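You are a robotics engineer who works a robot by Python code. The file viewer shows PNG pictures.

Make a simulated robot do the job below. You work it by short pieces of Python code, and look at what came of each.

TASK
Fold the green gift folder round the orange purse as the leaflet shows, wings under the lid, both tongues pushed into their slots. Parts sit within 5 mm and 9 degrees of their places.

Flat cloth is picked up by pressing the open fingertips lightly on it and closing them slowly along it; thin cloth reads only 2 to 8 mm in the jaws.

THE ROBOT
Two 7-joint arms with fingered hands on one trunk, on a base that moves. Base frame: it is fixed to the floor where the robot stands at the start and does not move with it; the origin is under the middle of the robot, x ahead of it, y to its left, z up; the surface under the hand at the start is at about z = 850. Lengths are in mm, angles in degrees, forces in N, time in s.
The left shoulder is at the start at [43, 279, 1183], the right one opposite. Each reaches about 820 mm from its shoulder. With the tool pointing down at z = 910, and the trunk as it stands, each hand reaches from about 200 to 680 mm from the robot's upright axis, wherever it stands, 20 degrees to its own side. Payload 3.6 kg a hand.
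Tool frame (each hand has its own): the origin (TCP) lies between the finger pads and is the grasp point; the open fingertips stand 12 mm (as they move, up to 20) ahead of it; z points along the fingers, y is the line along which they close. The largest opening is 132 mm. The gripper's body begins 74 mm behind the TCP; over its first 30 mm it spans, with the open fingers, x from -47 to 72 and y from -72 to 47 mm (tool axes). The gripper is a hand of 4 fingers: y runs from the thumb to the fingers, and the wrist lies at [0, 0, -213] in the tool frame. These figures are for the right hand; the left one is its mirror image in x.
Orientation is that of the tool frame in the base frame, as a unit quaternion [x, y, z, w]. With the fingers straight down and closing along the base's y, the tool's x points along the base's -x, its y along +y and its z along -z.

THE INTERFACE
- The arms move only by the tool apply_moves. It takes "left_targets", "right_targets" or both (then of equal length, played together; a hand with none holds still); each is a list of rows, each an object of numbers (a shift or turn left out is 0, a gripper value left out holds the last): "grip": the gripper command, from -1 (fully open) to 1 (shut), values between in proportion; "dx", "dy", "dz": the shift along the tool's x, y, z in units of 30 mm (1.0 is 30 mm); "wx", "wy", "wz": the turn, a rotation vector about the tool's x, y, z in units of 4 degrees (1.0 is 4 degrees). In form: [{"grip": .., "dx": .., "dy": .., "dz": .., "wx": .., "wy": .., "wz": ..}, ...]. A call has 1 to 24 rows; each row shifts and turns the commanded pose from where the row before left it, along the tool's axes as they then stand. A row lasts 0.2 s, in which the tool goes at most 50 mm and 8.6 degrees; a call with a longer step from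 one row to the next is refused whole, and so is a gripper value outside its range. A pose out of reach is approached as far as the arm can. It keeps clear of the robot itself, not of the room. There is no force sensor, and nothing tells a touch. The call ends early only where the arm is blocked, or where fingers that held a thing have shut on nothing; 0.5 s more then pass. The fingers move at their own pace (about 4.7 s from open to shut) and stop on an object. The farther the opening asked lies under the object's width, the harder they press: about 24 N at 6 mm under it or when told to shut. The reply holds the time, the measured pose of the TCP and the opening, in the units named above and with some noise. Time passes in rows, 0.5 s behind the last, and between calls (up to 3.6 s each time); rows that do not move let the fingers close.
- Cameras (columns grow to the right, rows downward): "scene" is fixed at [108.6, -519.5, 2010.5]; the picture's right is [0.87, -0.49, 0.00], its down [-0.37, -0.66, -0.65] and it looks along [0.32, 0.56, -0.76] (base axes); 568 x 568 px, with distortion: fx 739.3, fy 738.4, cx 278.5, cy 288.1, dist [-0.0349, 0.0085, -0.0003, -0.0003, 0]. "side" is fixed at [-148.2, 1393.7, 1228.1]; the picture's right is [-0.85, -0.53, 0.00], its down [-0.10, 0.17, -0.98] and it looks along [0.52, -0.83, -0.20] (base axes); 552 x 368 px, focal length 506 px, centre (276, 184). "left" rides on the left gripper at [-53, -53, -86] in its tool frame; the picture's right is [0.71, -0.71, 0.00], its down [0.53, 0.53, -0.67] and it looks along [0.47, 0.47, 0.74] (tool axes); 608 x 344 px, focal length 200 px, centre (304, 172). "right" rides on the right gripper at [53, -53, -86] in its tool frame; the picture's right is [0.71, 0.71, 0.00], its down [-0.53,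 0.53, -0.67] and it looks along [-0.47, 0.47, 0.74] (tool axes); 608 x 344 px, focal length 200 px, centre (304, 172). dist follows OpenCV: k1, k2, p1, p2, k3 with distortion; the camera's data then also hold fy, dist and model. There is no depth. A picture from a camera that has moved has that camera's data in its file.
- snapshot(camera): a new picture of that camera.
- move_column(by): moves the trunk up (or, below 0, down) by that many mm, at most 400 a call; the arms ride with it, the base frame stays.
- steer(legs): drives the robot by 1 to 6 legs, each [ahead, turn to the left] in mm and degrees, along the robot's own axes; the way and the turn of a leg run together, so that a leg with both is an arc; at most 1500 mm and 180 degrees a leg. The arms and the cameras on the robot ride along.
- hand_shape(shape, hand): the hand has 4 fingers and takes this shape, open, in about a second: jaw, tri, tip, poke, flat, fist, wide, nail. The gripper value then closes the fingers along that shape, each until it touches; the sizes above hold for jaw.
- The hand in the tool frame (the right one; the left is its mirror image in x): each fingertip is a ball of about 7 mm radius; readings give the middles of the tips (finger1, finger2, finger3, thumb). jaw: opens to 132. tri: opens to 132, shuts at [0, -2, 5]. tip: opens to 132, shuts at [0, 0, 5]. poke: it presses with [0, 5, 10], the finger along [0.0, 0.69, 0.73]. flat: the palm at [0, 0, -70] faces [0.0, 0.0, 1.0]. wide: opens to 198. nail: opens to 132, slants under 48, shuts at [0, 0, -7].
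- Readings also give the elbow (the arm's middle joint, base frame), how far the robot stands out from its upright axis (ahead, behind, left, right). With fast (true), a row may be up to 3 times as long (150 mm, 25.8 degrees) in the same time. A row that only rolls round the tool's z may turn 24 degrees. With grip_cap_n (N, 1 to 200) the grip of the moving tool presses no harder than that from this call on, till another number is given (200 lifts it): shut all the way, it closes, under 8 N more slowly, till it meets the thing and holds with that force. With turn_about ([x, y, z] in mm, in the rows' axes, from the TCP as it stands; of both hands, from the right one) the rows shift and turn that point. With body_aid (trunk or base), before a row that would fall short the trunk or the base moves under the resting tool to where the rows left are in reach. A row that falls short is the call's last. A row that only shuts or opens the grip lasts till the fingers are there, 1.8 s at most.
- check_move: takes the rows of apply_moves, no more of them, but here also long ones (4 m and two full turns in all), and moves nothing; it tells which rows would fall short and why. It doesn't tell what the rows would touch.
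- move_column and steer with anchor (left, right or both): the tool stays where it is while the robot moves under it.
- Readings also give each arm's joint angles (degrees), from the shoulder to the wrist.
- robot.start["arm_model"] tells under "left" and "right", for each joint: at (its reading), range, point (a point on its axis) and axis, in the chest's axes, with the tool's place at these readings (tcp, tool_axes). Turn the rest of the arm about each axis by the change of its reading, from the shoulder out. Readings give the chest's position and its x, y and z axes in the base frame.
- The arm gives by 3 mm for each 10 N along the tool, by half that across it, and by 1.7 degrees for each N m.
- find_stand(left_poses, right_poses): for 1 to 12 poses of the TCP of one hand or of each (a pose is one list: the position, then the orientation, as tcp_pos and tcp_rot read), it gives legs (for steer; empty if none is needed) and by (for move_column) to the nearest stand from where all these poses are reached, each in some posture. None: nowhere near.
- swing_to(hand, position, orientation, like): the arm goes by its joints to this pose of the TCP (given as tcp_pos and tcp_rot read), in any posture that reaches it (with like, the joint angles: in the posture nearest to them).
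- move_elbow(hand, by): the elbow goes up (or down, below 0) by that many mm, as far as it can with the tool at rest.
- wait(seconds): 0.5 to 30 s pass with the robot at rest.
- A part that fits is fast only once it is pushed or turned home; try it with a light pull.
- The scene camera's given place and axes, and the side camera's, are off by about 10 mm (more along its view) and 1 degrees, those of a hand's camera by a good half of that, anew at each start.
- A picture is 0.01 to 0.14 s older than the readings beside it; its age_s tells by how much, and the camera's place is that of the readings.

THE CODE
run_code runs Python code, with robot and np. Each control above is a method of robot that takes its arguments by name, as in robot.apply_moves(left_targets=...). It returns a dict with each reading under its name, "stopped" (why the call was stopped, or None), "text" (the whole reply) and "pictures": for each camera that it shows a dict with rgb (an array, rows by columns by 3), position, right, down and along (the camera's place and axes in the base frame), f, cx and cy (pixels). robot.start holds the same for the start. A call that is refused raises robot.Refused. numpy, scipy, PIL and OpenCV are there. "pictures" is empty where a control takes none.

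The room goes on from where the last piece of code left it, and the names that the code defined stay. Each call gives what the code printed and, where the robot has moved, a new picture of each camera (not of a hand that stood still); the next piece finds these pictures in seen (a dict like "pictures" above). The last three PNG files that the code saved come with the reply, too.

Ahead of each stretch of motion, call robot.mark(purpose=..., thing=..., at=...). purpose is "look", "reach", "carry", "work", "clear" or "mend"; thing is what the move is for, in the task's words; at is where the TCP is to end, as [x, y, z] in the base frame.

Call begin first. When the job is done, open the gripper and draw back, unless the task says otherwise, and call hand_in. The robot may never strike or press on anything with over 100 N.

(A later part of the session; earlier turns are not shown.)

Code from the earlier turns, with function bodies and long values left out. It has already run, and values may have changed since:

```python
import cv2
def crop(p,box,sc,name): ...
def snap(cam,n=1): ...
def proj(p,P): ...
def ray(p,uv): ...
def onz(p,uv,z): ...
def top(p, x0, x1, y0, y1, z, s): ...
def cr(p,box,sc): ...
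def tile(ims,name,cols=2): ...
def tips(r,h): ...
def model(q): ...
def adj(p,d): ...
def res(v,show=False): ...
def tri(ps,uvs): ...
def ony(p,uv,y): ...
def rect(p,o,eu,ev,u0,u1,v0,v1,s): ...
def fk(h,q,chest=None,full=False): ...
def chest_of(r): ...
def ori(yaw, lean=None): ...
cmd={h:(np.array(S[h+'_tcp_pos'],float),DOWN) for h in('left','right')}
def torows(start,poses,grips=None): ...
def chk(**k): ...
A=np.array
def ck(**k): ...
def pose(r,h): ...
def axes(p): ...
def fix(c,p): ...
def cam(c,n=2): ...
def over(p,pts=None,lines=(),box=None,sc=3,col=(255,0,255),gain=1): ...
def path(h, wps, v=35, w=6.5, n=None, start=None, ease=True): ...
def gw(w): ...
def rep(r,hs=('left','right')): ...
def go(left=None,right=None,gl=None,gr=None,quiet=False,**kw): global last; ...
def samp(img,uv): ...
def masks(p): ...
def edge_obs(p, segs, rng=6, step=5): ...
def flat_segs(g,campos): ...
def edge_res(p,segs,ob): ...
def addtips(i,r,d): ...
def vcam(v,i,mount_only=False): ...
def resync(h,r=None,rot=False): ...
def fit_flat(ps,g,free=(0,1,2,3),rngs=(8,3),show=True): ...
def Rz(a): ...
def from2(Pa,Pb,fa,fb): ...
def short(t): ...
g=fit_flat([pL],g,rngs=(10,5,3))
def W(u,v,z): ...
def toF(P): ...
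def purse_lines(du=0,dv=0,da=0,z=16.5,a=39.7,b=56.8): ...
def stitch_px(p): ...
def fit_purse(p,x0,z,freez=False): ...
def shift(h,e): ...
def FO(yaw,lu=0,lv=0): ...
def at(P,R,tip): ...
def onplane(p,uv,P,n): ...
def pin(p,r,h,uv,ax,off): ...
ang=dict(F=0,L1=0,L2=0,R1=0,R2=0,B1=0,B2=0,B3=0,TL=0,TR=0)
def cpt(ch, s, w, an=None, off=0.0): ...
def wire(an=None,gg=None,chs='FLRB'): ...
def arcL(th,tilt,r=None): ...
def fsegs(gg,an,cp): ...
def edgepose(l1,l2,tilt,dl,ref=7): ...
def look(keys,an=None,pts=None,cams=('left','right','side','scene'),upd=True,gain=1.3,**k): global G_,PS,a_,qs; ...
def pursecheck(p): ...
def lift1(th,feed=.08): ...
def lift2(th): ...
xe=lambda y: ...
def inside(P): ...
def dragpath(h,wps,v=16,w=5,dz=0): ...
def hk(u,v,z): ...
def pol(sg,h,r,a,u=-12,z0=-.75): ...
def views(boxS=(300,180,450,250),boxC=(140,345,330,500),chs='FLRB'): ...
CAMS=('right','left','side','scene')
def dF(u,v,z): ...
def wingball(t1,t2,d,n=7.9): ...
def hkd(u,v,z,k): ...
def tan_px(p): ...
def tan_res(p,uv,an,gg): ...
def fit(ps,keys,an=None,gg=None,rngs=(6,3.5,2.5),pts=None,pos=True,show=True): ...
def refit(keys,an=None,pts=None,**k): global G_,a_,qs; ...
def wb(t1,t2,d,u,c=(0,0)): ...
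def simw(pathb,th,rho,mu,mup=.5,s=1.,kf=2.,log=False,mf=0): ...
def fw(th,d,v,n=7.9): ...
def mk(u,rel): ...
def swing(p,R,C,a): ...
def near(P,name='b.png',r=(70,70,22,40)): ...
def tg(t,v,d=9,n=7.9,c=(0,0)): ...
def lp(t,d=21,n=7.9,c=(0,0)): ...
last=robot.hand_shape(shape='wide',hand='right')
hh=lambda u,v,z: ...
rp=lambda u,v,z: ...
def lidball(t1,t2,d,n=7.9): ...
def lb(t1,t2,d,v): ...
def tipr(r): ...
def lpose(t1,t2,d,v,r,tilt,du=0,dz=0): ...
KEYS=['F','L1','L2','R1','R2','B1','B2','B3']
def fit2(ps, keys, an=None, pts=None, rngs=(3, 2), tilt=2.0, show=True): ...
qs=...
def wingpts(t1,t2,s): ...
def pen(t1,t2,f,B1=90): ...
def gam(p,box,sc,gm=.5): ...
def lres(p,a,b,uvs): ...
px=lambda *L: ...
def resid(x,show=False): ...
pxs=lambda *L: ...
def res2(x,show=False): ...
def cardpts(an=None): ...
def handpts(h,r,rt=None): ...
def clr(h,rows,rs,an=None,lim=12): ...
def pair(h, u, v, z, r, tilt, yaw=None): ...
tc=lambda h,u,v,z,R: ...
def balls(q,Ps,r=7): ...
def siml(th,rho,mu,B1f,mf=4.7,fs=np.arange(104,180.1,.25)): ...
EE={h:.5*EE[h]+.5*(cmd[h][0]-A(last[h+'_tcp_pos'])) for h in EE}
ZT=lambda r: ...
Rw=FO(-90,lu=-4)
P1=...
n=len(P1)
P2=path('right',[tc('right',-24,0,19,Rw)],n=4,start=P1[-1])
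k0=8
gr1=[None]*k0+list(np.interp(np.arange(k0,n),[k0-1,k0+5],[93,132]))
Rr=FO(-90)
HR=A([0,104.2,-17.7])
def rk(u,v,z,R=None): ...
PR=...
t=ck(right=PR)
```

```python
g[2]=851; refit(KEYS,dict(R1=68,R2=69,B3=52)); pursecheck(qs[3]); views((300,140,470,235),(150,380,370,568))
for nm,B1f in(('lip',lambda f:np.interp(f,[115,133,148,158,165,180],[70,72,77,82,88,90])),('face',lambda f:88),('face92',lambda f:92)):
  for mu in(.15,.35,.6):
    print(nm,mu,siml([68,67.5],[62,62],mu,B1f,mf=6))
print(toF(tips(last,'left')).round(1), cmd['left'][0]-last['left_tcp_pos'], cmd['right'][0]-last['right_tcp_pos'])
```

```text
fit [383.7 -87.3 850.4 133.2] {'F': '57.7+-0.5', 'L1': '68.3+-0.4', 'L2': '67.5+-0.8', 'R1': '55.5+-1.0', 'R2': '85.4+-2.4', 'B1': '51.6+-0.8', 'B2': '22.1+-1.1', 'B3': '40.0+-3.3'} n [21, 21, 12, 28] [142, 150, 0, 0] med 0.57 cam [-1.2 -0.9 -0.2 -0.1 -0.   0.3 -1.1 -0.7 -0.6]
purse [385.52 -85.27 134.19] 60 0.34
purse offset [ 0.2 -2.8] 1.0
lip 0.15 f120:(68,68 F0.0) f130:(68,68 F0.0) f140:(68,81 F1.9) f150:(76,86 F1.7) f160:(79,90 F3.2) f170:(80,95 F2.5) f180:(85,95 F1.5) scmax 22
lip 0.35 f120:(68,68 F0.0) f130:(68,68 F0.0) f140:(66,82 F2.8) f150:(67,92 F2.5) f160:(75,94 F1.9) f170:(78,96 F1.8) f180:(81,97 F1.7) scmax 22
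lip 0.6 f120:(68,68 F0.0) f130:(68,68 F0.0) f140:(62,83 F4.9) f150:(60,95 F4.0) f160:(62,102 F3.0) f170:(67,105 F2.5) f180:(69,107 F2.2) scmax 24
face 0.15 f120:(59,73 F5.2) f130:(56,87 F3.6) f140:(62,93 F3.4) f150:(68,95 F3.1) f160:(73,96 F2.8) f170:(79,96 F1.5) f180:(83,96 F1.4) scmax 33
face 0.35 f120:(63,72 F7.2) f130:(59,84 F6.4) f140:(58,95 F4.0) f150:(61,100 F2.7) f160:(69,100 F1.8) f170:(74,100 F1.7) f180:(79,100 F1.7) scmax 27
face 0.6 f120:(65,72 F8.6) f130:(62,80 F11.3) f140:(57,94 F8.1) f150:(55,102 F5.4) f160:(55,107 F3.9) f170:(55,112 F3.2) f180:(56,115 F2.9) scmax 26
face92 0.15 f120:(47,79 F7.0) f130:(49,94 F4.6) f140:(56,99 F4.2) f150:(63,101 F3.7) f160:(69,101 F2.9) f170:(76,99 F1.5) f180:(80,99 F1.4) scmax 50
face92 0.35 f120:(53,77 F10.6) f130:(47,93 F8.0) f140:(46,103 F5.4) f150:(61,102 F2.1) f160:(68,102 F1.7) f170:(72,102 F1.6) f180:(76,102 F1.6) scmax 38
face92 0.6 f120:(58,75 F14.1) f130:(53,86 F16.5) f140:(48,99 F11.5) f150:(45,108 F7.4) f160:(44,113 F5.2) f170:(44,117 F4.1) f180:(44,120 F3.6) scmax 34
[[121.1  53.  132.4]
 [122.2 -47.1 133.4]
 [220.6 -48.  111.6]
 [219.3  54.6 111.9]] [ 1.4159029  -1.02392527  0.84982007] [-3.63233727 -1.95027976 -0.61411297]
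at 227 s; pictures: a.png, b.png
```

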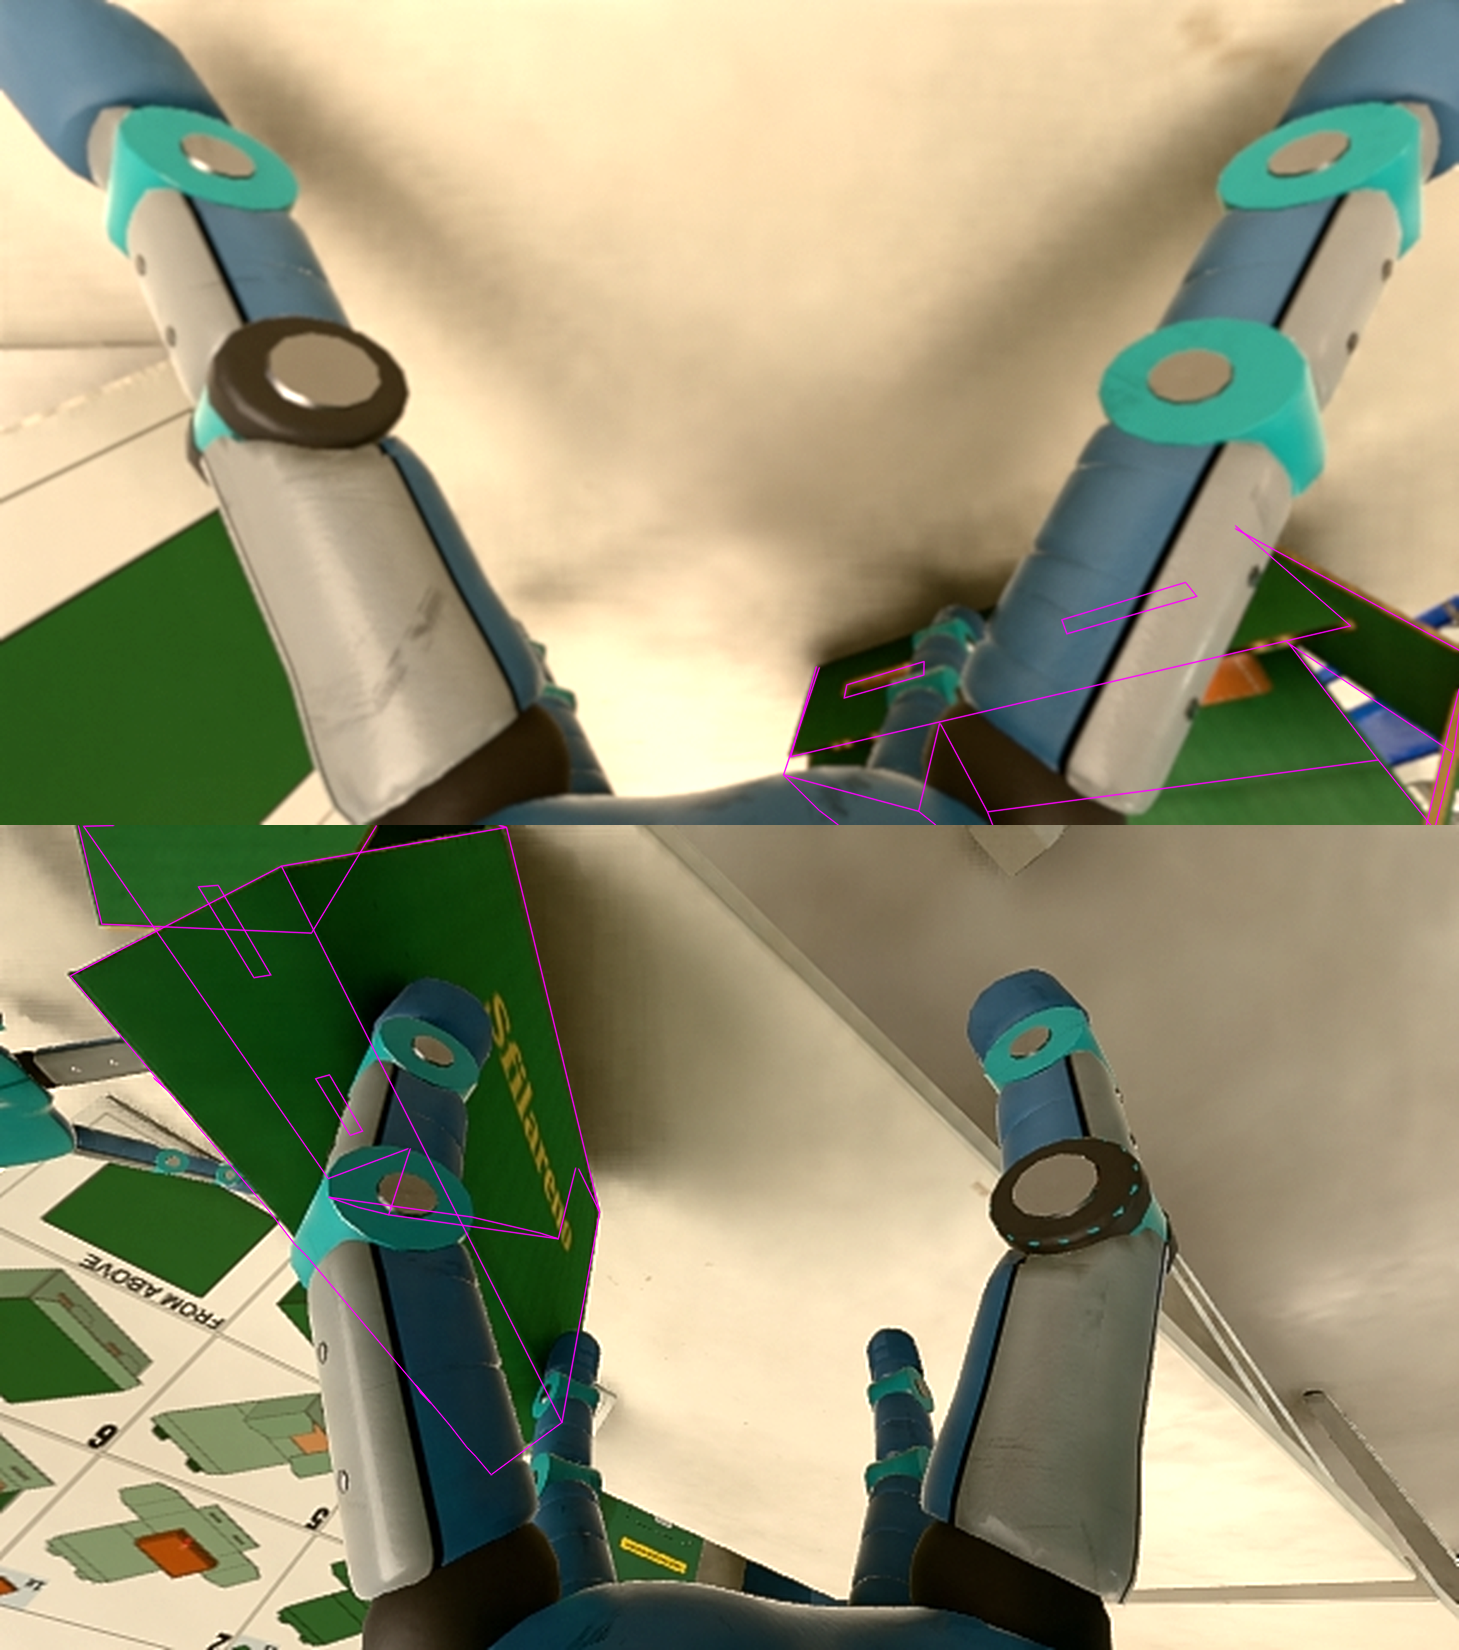

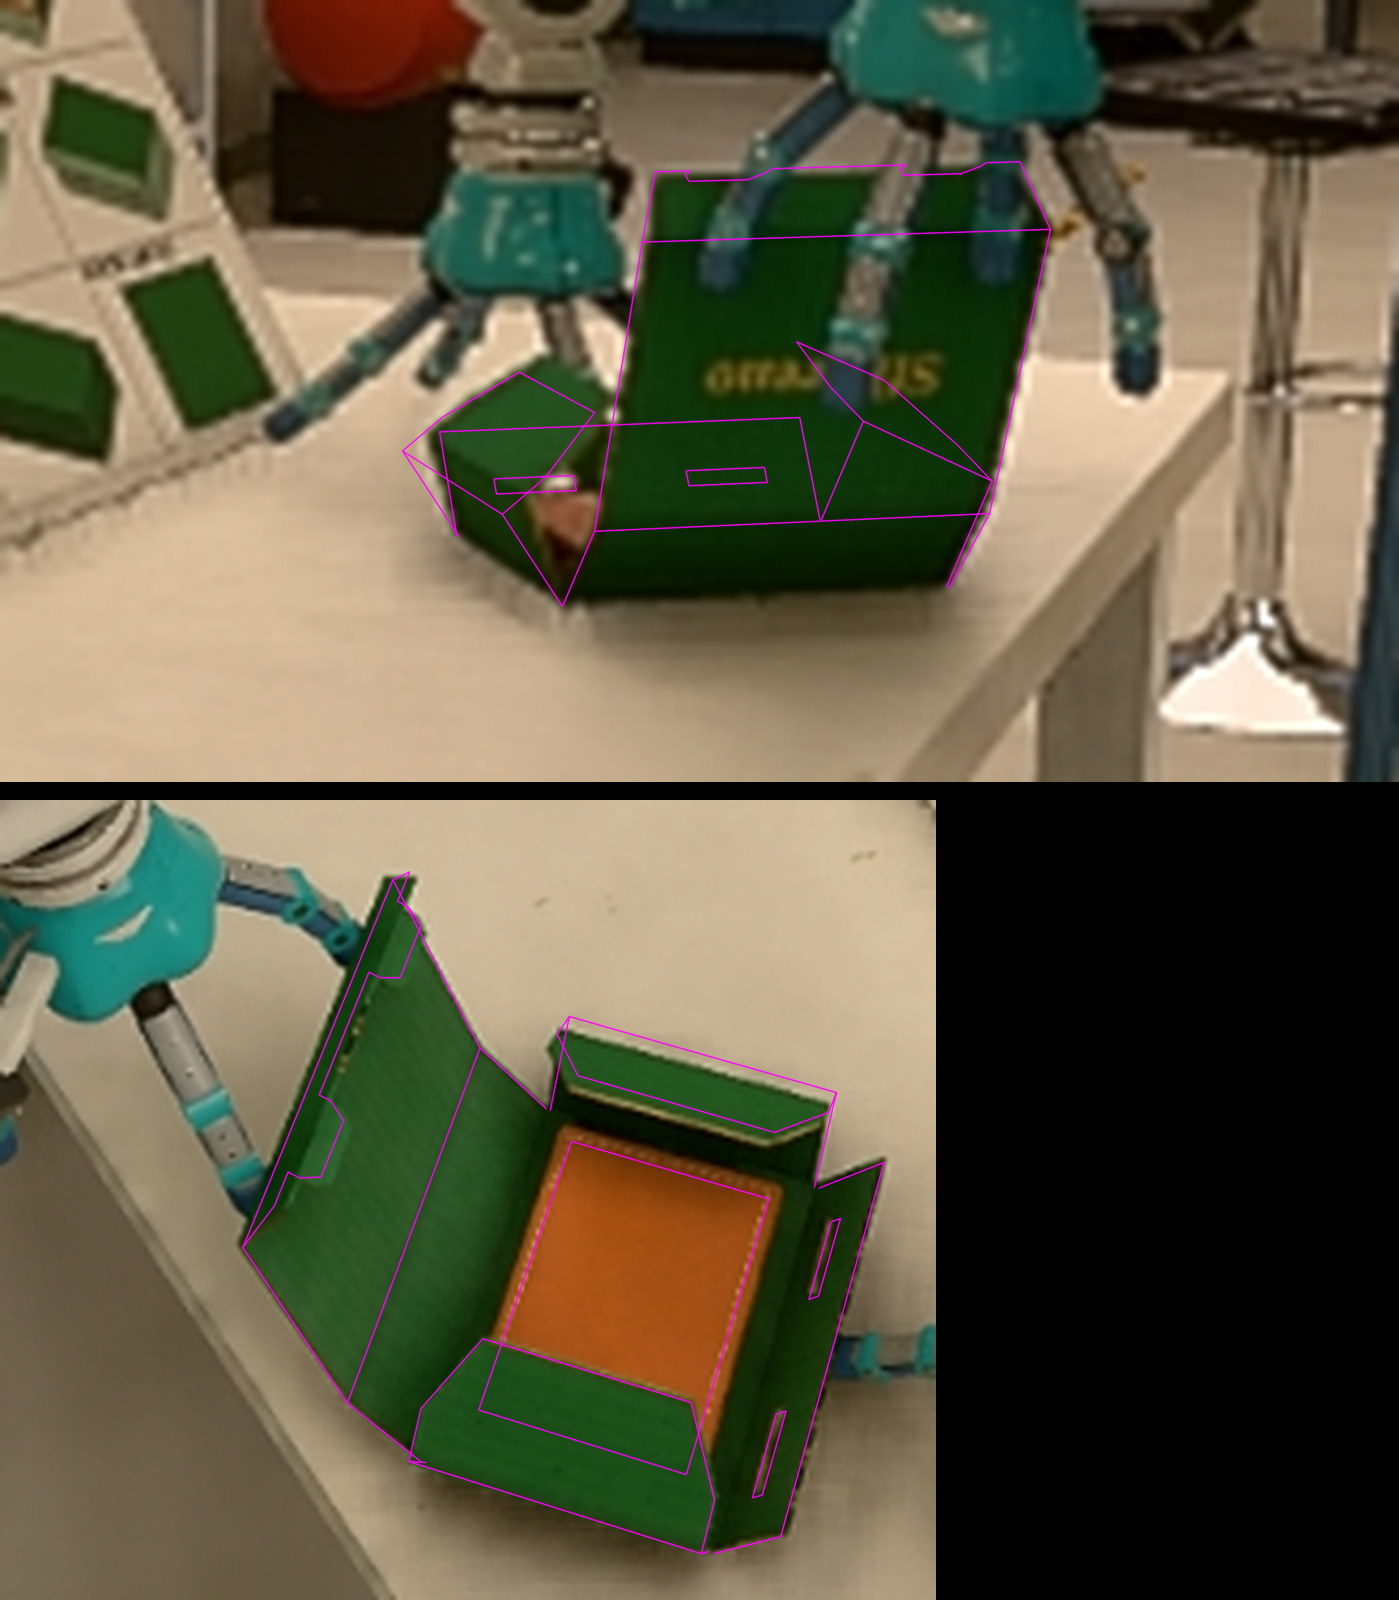

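```python
def panels(an,gg):
    R=Rz(gg[3]); P=[[A([55.9*a,75.4*b,-.75]) for a,b in((1,1),(1,-1),(-1,-1),(-1,1))]]
    sym=lambda c,L:[cpt(c,s,w,an) for s,w in L]+[cpt(c,s,-w,an) for s,w in L[::-1]]
    P+=[sym('F',[(55.9,75.5),(99,75.5)]),sym('B',[(55.9,75.6),(100,75.6)]),sym('B',[(100,75.6),(213.9,75.6)]),sym('B',[(213.9,75.6),(238.6,67.8)])]
    for c in'LR': P+=[sym(c,[(75.2,54.2),(117.7,54.2)]),sym(c,[(117.7,54.2),(138,54.2),(169.5,38.3)])]
    return [gg[:3]+R.apply(p) for p in P]
if '_fs0' not in globals(): _fs0,_eo0=fsegs,edge_obs
class SG(list): pass
def fsegs(gg,an,cp):
    o=SG(_fs0(gg,an,cp)); o.gg,o.an=gg,an; return o
def edge_obs(p,segs,rng=6,step=5):
    ob=_eo0(p,segs,rng,step)
    if not hasattr(segs,'an'): return ob
    PL_=[proj(p,P).astype(np.float32) for P in panels(segs.an,segs.gg) if ((P-p['position'])@p['along']).min()>5]; out=[]
    for i,t,uv in ob:
        a,b,nn=segs[i]; P=a+(b-a)*t; u0,u1,u2=proj(p,[P,P+(b-a)*1e-3,P+nn*.1]); d=(u1-u0)/np.linalg.norm(u1-u0); n=A([-d[1],d[0]]); n*=np.sign(n@(u2-u0)); c=u0+1.5*n
        if all(cv2.pointPolygonTest(q,(float(c[0]),float(c[1])),False)<0 for q in PL_): out.append((i,t,uv))
    return out
g[2]=851; refit(KEYS,dict(R1=68,R2=69,B3=52)); views((300,140,470,235),(150,380,370,568))
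def lipball(t1,t2,t3,d3,n=7.9):
    u,z=lidball(t1,t2,113.9,0); p=np.radians(t1+t2+t3); return u+d3*np.cos(p)+n*np.sin(p), z+d3*np.sin(p)-n*np.cos(p)
def simlid(pb,mu,c=.65,off=110,wing=1.,th=(52.3,21,53),mx=(89.5,32,100)):
    th=A(th,float); mx=A(mx,float); Fn=0; out=[]; pb=A(pb,float); L=np.r_[0,np.cumsum(np.linalg.norm(np.diff(pb,axis=0),axis=1))]
    ss=np.unique(np.r_[np.arange(0,L[-1],1.),L]); B=np.c_[np.interp(ss,L,pb[:,0]),np.interp(ss,L,pb[:,1])]; cc=c*200/(90+off)
    def geo(t1,t2,t3,b):
        f=np.radians(t1+t2); p=np.radians(t1+t2+t3); u,z=lidball(t1,t2,113.9,0); x=b[0]-u; y=b[1]-z
        d2=x*np.cos(f)+y*np.sin(f); n2=x*np.sin(f)-y*np.cos(f); d3=x*np.cos(p)+y*np.sin(p); n3=x*np.sin(p)-y*np.cos(p); a=np.arctan2(y,x)+np.pi/2
        n=np.where(d2<0,n2,np.where(d3>0,n3,np.hypot(x,y))); s=np.where(d2<0,d2,np.where(d3>0,d3,0)); na=np.where(d2<0,f,np.where(d3>0,p,a))
        return n,s,s+7.9*na,na
    def En(t,m):
        r=.5*m+2; k=cc*(m+off)/(m-r); x=np.minimum(t,m); y=np.maximum(t-m,0); return .5*k*(x-r)**2+cc*((m+off)*y+.5*y*y)
    def Ew(t1,t2):
        u,z=lidball(t1,t2,0,0); f=np.radians(np.maximum(t1+t2,95)); dz=np.maximum(73-(z+(41-u)*np.tan(f)),0); return wing*c/.65*(1.3*dz+.03*dz*dz)
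    sl=geo(*th,B[0])[2]; q=np.linspace(-1,1,11); DA,DB,DC=np.meshgrid(q,q,q[::2][:5]*0+[-1,-.4,0,.4,1]); kf=2.
    for si,b in zip(ss,B):
        t0=th.copy()
        for sc in(2,2,1,1,.5,.25,.1,.04):
            T1=th[0]+DA*sc;T2=th[1]+DB*sc*1.3;T3=th[2]+DC*sc; n,s,s_,_=geo(T1,T2,T3,b)
            E=np.pi/180*(En(T1,mx[0])+En(T2,mx[1])+En(T3,mx[2])+25*c*(abs(T1-t0[0])+abs(T2-t0[1])+abs(T3-t0[2])))+Ew(T1,T2)+.5*kf*np.maximum(7.9-n,0)**2+mu*Fn*abs(s_-sl)
            i=np.unravel_index(E.argmin(),E.shape); th=A([T1[i],T2[i],T3[i]])
        n,s,sl,na=geo(*th,b); Fn=.4*Fn+.6*kf*max(7.9-n,0); mx=np.maximum(mx,th)
        if np.isclose(L,si).any(): out.append('(%.0f,%.0f,%.0f s%.0f n%.0f F%.1f)'%(*th,s,np.degrees(na),Fn))
        if s>25: out.append('OFF'); break
    return ' '.join(out[1:])
pb=[(121.5,132.4),(119,146),lipball(57,24,53,7),lipball(66,33,54,7),lipball(69,46,54,5),lipball(71,58,54,3),lidball(74,65,112),lidball(78,68,100),lidball(83,71,88),lidball(87,73,83)]
print(np.round(pb))
for mu in(.15,.35,.6):
    for off in(110,40): print(mu,off,simlid(pb,mu,off=off))
```

```text
fit [383.3 -86.9 850.4 133.4] {'F': '57.0+-0.5', 'L1': '68.1+-0.4', 'L2': '67.2+-0.9', 'R1': '71.6+-1.4', 'R2': '68.2+-3.0', 'B1': '52.7+-0.8', 'B2': '20.5+-1.1', 'B3': '40.7+-3.2'} n [14, 21, 13, 30] [142, 145, 0, 0] med 0.56 cam [-1.4 -1.1 -0.2 -0.2 -0.1  0.1 -1.3 -0.7 -0.7]
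[[122. 132.]
 [119. 146.]
 [ 99. 159.]
 [ 53. 162.]
 [ 20. 152.]
 [ -5. 137.]
 [-11. 121.]
 [-13. 105.]
 [-14.  89.]
 [-17.  79.]]
0.15 110 (54,21,53 s0 n97 F0.3) (58,22,53 s7 n134 F0.5) (71,27,53 s4 n151 F0.9) (82,32,53 s0 n137 F1.1) (83,45,53 s0 n134 F1.7) (81,56,53 s-6 n137 F1.9) (81,64,53 s-16 n145 F2.0) (81,72,53 s-25 n154 F2.2) (81,79,53 s-27 n160 F2.3)
0.15 40 (54,21,53 s0 n98 F0.2) (58,23,53 s7 n134 F0.5) (69,29,53 s5 n152 F0.8) (73,42,53 s2 n168 F1.3) (75,55,53 s0 n182 F1.4) (64,74,53 s0 n191 F2.9) (64,83,53 s-4 n147 F2.1) (72,82,53 s-18 n155 F2.0) (77,83,53 s-23 n160 F2.2)
0.35 110 (54,21,53 s0 n97 F0.2) (59,22,53 s6 n134 F0.4) (71,28,53 s4 n152 F0.7) (74,41,53 s2 n168 F1.8) (75,54,53 s0 n182 F1.7) (65,73,53 s0 n182 F3.0) (55,91,53 s0 n182 F3.7) (65,90,53 s-12 n155 F2.0) (71,90,53 s-19 n160 F2.2)
0.35 40 (54,21,53 s0 n98 F0.2) (58,23,53 s7 n134 F0.4) (69,30,53 s5 n152 F0.7) (72,42,53 s3 n168 F1.3) (74,55,53 s1 n182 F1.3) (65,74,53 s0 n189 F2.9) (54,92,53 s0 n189 F3.8) (61,94,53 s-9 n155 F2.1) (67,93,53 s-16 n161 F2.0)
0.6 110 (54,21,53 s0 n97 F0.2) (59,22,53 s6 n134 F0.3) (70,29,53 s5 n152 F0.5) (73,41,53 s2 n168 F1.8) (75,55,53 s0 n182 F1.7) (65,74,53 s0 n185 F2.8) (54,91,53 s0 n185 F3.8) (45,108,53 s0 n185 F4.4) (43,114,53 s0 n185 F4.7)
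0.6 40 (54,21,53 s0 n98 F0.2) (58,23,53 s7 n134 F0.3) (69,30,53 s5 n152 F0.5) (72,43,53 s3 n168 F1.3) (74,55,53 s1 n182 F1.3) (64,74,53 s0 n190 F2.8) (54,92,53 s0 n190 F4.0) (44,108,53 s0 n190 F4.7) (42,114,53 s0 n190 F5.1)
at 227 s; pictures: a.png, b.png
```

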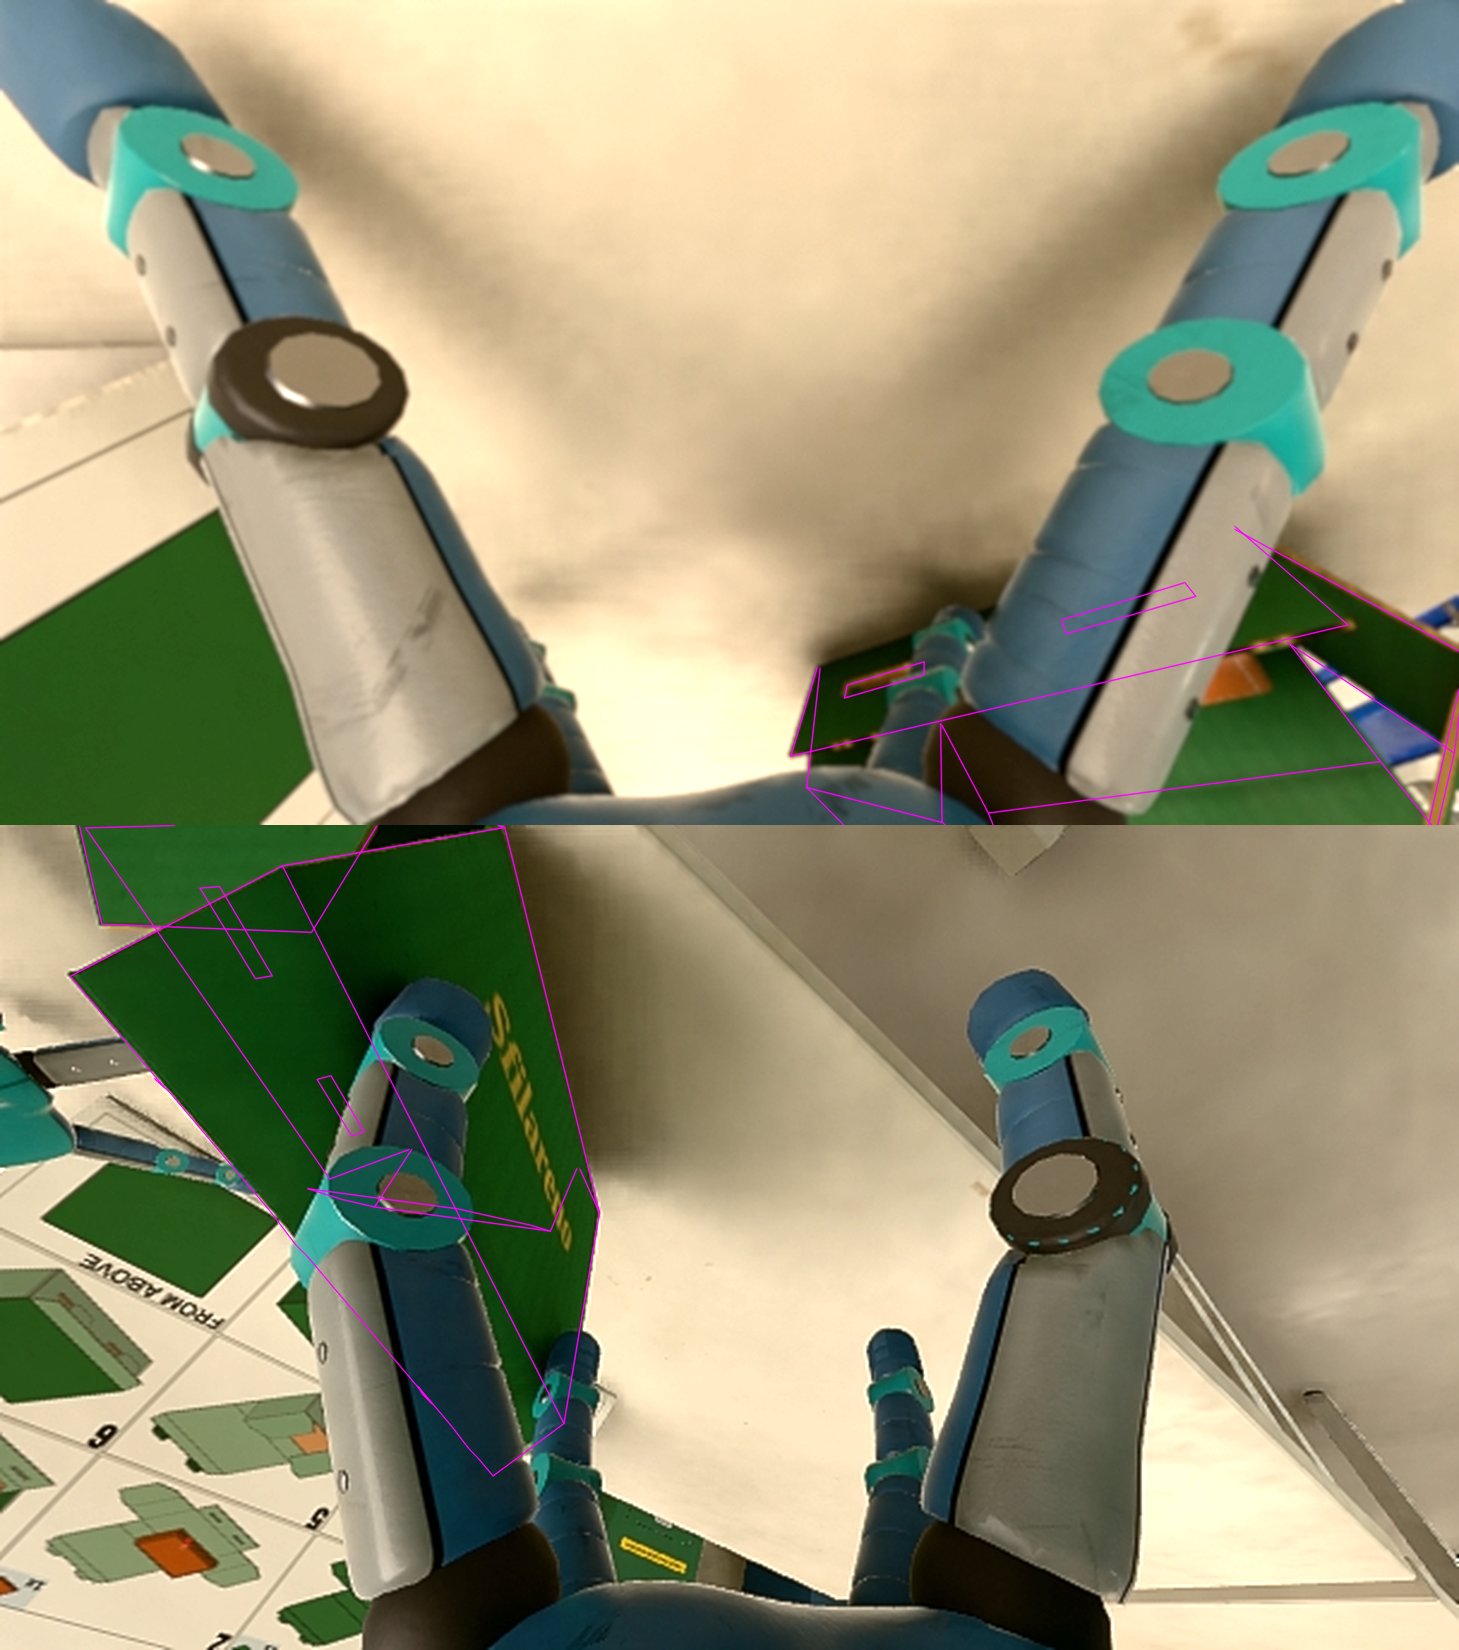

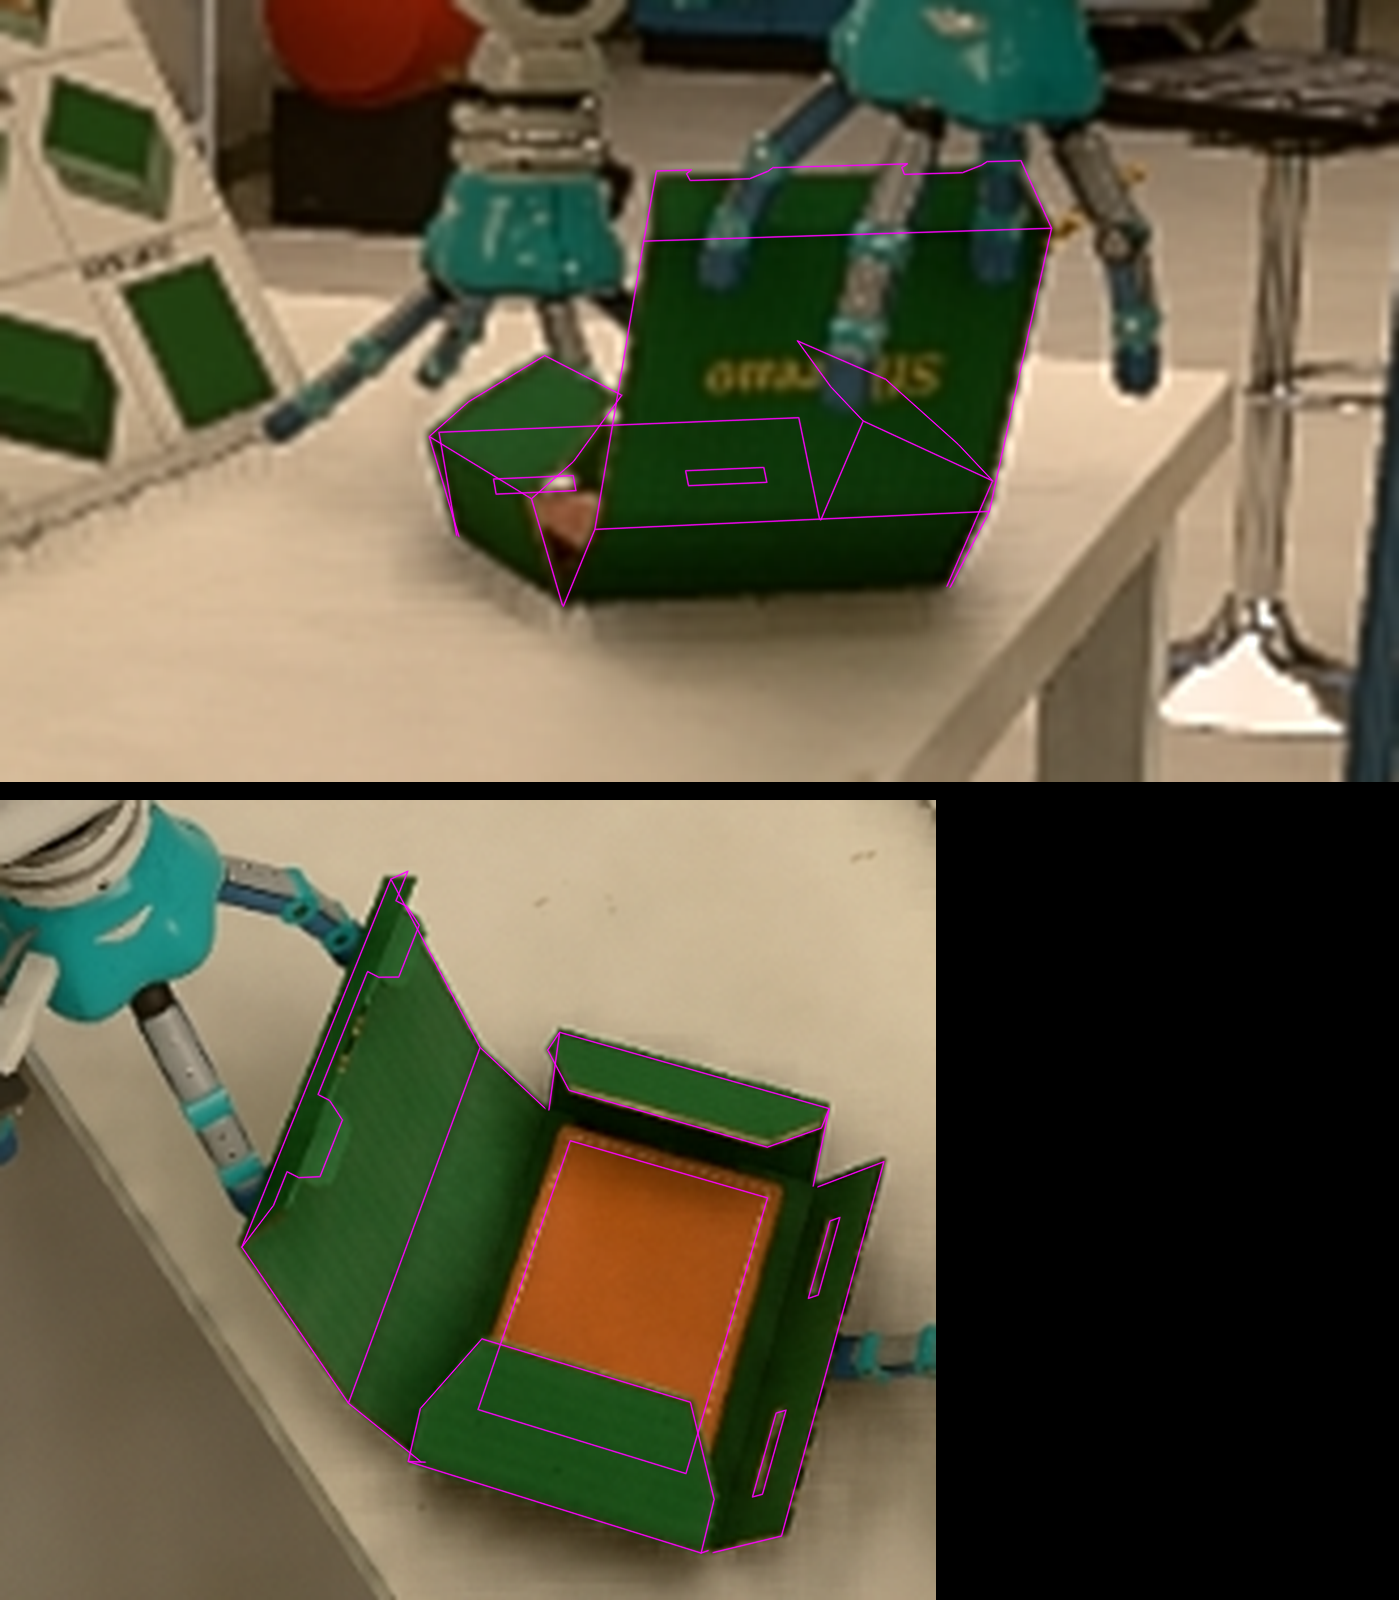

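```python
def ridge(t1,t2,na,n=7.9):
    u,z=lidball(t1,t2,113.9,0); a=np.radians(na); return u+n*np.sin(a),z-n*np.cos(a)
for dz in(-2,0,2):
  pb=A([(121.5,132.4),(119,145),ridge(57,23,134),ridge(67,29,134),ridge(73,39,134),ridge(74,49,130),lidball(74,59,105),lidball(75,68,92),lidball(78,74,84),lidball(84,78,80),lidball(89,80,79)])+[0,dz]
  print(np.round(pb).tolist())
  for mu in(.2,.4):
    for off in(110,40): print(mu,off,simlid(pb,mu,off=off))
```

```text
[[122.0, 130.0], [119.0, 143.0], [105.0, 152.0], [67.0, 157.0], [32.0, 151.0], [12.0, 140.0], [2.0, 122.0], [-1.0, 102.0], [-5.0, 87.0], [-13.0, 73.0], [-19.0, 64.0]]
0.2 110 (54,20,53 s0 n75 F0.2) (59,22,53 s0 n111 F0.4) (70,25,53 s0 n109 F0.5) (81,29,53 s-2 n110 F0.8) (87,32,53 s-7 n119 F1.0) (82,49,53 s-15 n131 F2.0) (82,60,53 s-28 n142 F2.3) (82,70,53 s-34 n152 F2.5) (85,77,53 s-35 n162 F2.5) (90,79,53 s-36 n169 F2.4)
0.2 40 (54,21,53 s0 n76 F0.2) (58,22,53 s0 n112 F0.3) (69,27,53 s0 n113 F0.5) (79,31,53 s-2 n110 F0.7) (81,40,53 s-4 n121 F0.9) (79,53,53 s-14 n132 F1.9) (79,63,53 s-26 n142 F2.2) (79,73,53 s-32 n152 F2.4) (82,80,53 s-33 n163 F2.5) (87,82,53 s-34 n170 F2.4)
0.4 110 (54,20,53 s0 n75 F0.2) (59,21,53 s0 n110 F0.3) (70,25,53 s0 n109 F0.5) (81,29,53 s-2 n110 F0.8) (87,33,53 s-7 n120 F1.0) (80,52,53 s-14 n132 F2.0) (80,63,53 s-26 n142 F2.3) (80,72,53 s-32 n152 F2.5) (83,80,53 s-34 n163 F2.5) (88,82,53 s-35 n170 F2.4)
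0.4 40 (54,21,53 s0 n76 F0.2) (58,22,53 s0 n112 F0.3) (69,27,53 s0 n112 F0.5) (79,31,53 s-2 n110 F0.7) (80,41,53 s-4 n122 F0.9) (77,56,53 s-12 n133 F1.9) (77,66,53 s-25 n143 F2.2) (77,75,53 s-30 n153 F2.4) (80,83,53 s-32 n163 F2.5) (85,84,53 s-33 n170 F2.4)
[[122.0, 132.0], [119.0, 145.0], [105.0, 154.0], [67.0, 159.0], [32.0, 153.0], [12.0, 142.0], [2.0, 124.0], [-1.0, 104.0], [-5.0, 89.0], [-13.0, 75.0], [-19.0, 66.0]]
0.2 110 (54,21,53 s0 n89 F0.2) (58,22,53 s0 n133 F0.5) (70,26,53 s0 n127 F0.6) (81,29,53 s-0 n110 F0.8) (87,32,53 s-5 n119 F1.0) (82,48,53 s-14 n130 F2.0) (82,59,53 s-26 n141 F2.3) (82,68,53 s-33 n150 F2.4) (84,77,53 s-34 n161 F2.5) (89,79,53 s-35 n168 F2.4)
0.2 40 (54,21,53 s0 n90 F0.2) (57,22,53 s0 n133 F0.5) (68,27,53 s0 n132 F0.6) (79,31,53 s0 n114 F0.7) (81,40,53 s-3 n121 F0.9) (79,52,53 s-12 n131 F1.9) (79,62,53 s-25 n141 F2.2) (79,72,53 s-31 n151 F2.4) (82,80,53 s-32 n161 F2.4) (87,82,53 s-33 n168 F2.4)
0.4 110 (54,21,53 s0 n89 F0.2) (58,22,53 s0 n132 F0.4) (70,25,53 s0 n126 F0.5) (81,29,53 s-0 n110 F0.7) (86,33,53 s-5 n119 F1.0) (80,51,53 s-12 n131 F2.0) (80,62,53 s-25 n141 F2.3) (80,71,53 s-31 n151 F2.4) (82,79,53 s-32 n161 F2.5) (87,81,53 s-33 n168 F2.4)
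0.4 40 (54,21,53 s0 n90 F0.2) (57,22,53 s0 n133 F0.4) (68,27,53 s0 n131 F0.5) (79,32,53 s0 n115 F0.7) (80,41,53 s-2 n121 F0.9) (77,55,53 s-11 n132 F1.9) (77,65,53 s-23 n142 F2.2) (77,74,53 s-29 n151 F2.4) (80,82,53 s-30 n162 F2.5) (85,84,53 s-31 n169 F2.4)
[[122.0, 134.0], [119.0, 147.0], [105.0, 156.0], [67.0, 161.0], [32.0, 155.0], [12.0, 144.0], [2.0, 126.0], [-1.0, 106.0], [-5.0, 91.0], [-13.0, 77.0], [-19.0, 68.0]]
0.2 110 (54,21,53 s0 n106 F0.2) (57,21,53 s4 n132 F0.4) (68,26,53 s1 n147 F0.8) (80,29,53 s0 n125 F0.8) (87,32,53 s-3 n118 F0.9) (82,48,53 s-12 n130 F2.0) (82,58,53 s-25 n140 F2.2) (82,67,53 s-31 n149 F2.4) (84,76,53 s-33 n160 F2.4) (89,78,53 s-34 n167 F2.3)
0.2 40 (54,21,53 s0 n106 F0.2) (57,22,53 s4 n132 F0.4) (67,28,53 s2 n147 F0.7) (73,38,53 s0 n154 F1.3) (81,39,53 s-1 n120 F0.8) (79,51,53 s-10 n131 F1.8) (79,61,53 s-23 n140 F2.1) (79,71,53 s-29 n150 F2.3) (81,79,53 s-31 n160 F2.4) (86,81,53 s-32 n167 F2.3)
0.4 110 (54,21,53 s0 n105 F0.2) (57,21,53 s4 n132 F0.4) (67,27,53 s1 n148 F0.6) (73,38,53 s0 n157 F1.9) (80,41,53 s-0 n121 F0.9) (80,51,53 s-11 n130 F2.0) (80,61,53 s-24 n140 F2.2) (80,70,53 s-30 n150 F2.4) (82,78,53 s-31 n160 F2.4) (86,81,53 s-32 n167 F2.4)
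0.4 40 (54,21,53 s0 n106 F0.2) (57,22,53 s4 n132 F0.3) (66,29,53 s2 n148 F0.6) (72,39,53 s0 n162 F1.3) (71,51,53 s0 n161 F1.6) (77,54,53 s-9 n131 F1.8) (77,64,53 s-22 n141 F2.1) (77,73,53 s-28 n150 F2.4) (79,81,53 s-29 n160 F2.4) (84,83,53 s-30 n167 F2.4)
at 227 s; pictures: none, as the robot has not moved
```

```python
g[:4]=[383.8,-86.8,851,133.4]; ang.update(B3=53,R1=70.5,R2=69)
EE={'left':A([1.2,-1.2,.8]),'right':A([-3.4,-1.5,-.7])}
pb=[(119,146),lipball(57,24,53,7),(76,162.5),lipball(66,33,54,7),(36,157.8),lipball(69,46,54,5),(8,142)]
for mu in(.2,.35,.6): print(mu,simlid([(121.5,132.4)]+pb+[(7,128),(5,115),(0,103),(-5,89),(-13,75),(-19,66)],mu,off=70))
PL=path('left',[pair('left',u,0,z,71.2,12+i*.7) for i,(u,z) in enumerate(pb)],v=11)
PR=path('right',[rk(-75.5,0,16)],n=4)
t=ck(left=PL,right=(PR+PR[-1:]*24)[:len(PL)]); print(len(PL)); assert t.startswith('every'),t
print(ck(left=[pair('left',8,0,142,71.2,16),pair('left',-5,0,89,71.2,24),pair('left',-28,0,51,71.2,24)]))
robot.mark(purpose='work',thing='back wall and lid of the gift folder',at=[float(x) for x in PL[-1][0]])
go(left=PL,right=PR)
look(KEYS,dict(B1=72,B2=50),cams=CAMS,rngs=(12,6,3.5,2.5)); print(toF(tips(last,'left')).round(1),toF(tips(last,'right'))[1].round(1)); views((300,140,470,235),(150,380,370,568))
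```

```text
0.2 (54,21,53 s0 n97 F0.2) (58,22,53 s7 n134 F0.5) (64,25,53 s6 n142 F0.6) (70,28,53 s5 n151 F0.8) (72,35,53 s3 n160 F1.8) (74,41,53 s2 n168 F1.6) (78,46,53 s0 n130 F0.8) (80,47,53 s-12 n127 F1.9) (80,53,53 s-21 n133 F2.1) (80,60,53 s-27 n141 F2.2) (80,70,53 s-32 n151 F2.4) (83,78,53 s-33 n161 F2.4) (88,81,53 s-34 n168 F2.4)
0.35 (54,21,53 s0 n97 F0.2) (58,22,53 s7 n134 F0.4) (65,25,53 s6 n142 F0.5) (71,28,53 s4 n151 F0.8) (72,35,53 s3 n160 F1.8) (73,41,53 s2 n168 F1.6) (69,54,53 s1 n177 F2.6) (63,68,53 s-1 n131 F1.2) (69,67,53 s-14 n136 F2.0) (71,71,53 s-21 n143 F2.3) (74,78,53 s-27 n151 F2.5) (76,85,53 s-28 n162 F2.5) (81,87,53 s-29 n169 F2.5)
0.6 (54,21,53 s0 n97 F0.2) (59,22,53 s6 n134 F0.3) (65,25,53 s6 n142 F0.4) (71,28,53 s4 n152 F0.7) (72,35,53 s3 n160 F1.6) (74,41,53 s2 n168 F1.5) (69,54,53 s1 n177 F2.5) (55,76,53 s0 n182 F3.3) (44,92,53 s0 n182 F3.8) (39,103,53 s0 n182 F4.7) (34,114,53 s0 n182 F5.2) (35,122,53 s0 n181 F4.8) (61,107,53 s-14 n168 F2.1)
16
every row is in reach
left t 230.9 tcp [344.6 -44.9 986.1] err [-0.7  1.1  1.3] rot err [ 0.1 -0.4 -0.1] w 129.7 [[-72.2, 0.8, 4.6], [-0.4, 72.2, 5.9], [72.4, 0.6, 5.8], [-0.6, -71.4, 5.2]] q [98.6, 19.3, -82.0, 84.8, -90.5, 67.7, -103.3]
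right t 230.9 tcp [ 505.9 -217.3  849.4] err [1.6 1.2 0.8] rot err [ 0.3 -0.2 -0. ] w 196.1 [[103.9, 0.3, -18.8], [-0.3, 103.3, -15.9], [-103.8, 0.0, -18.6], [-0.5, -102.9, -16.8]] q [71.1, 40.8, -72.2, 58.5, 84.3, -78.6, -94.8]
fit [383.3 -84.9 852.4 133.6] {'F': '56.1+-0.5', 'L1': '66.7+-0.9', 'L2': '70.3+-1.2', 'R1': '71.7+-2.0', 'R2': '74.5+-2.9', 'B1': '84.0+-0.8', 'B2': '39.4+-1.0', 'B3': '54.2+-1.5'} n [12, 32, 21, 25] [128, 49, 0, 0] med 0.58 cam [-1.3 -0.3  0.9  0.5  0.1  0.4  0.7 -1.5 -0.4]
[[  5.1  51.2 143.6]
 [  4.6 -50.  142.9]
 [102.5 -51.5 114.1]
 [102.5  51.1 114.2]] [-77.1   2.4  13.1]
at 231 s; pictures: scene, right, left, side, a.png, b.png
```

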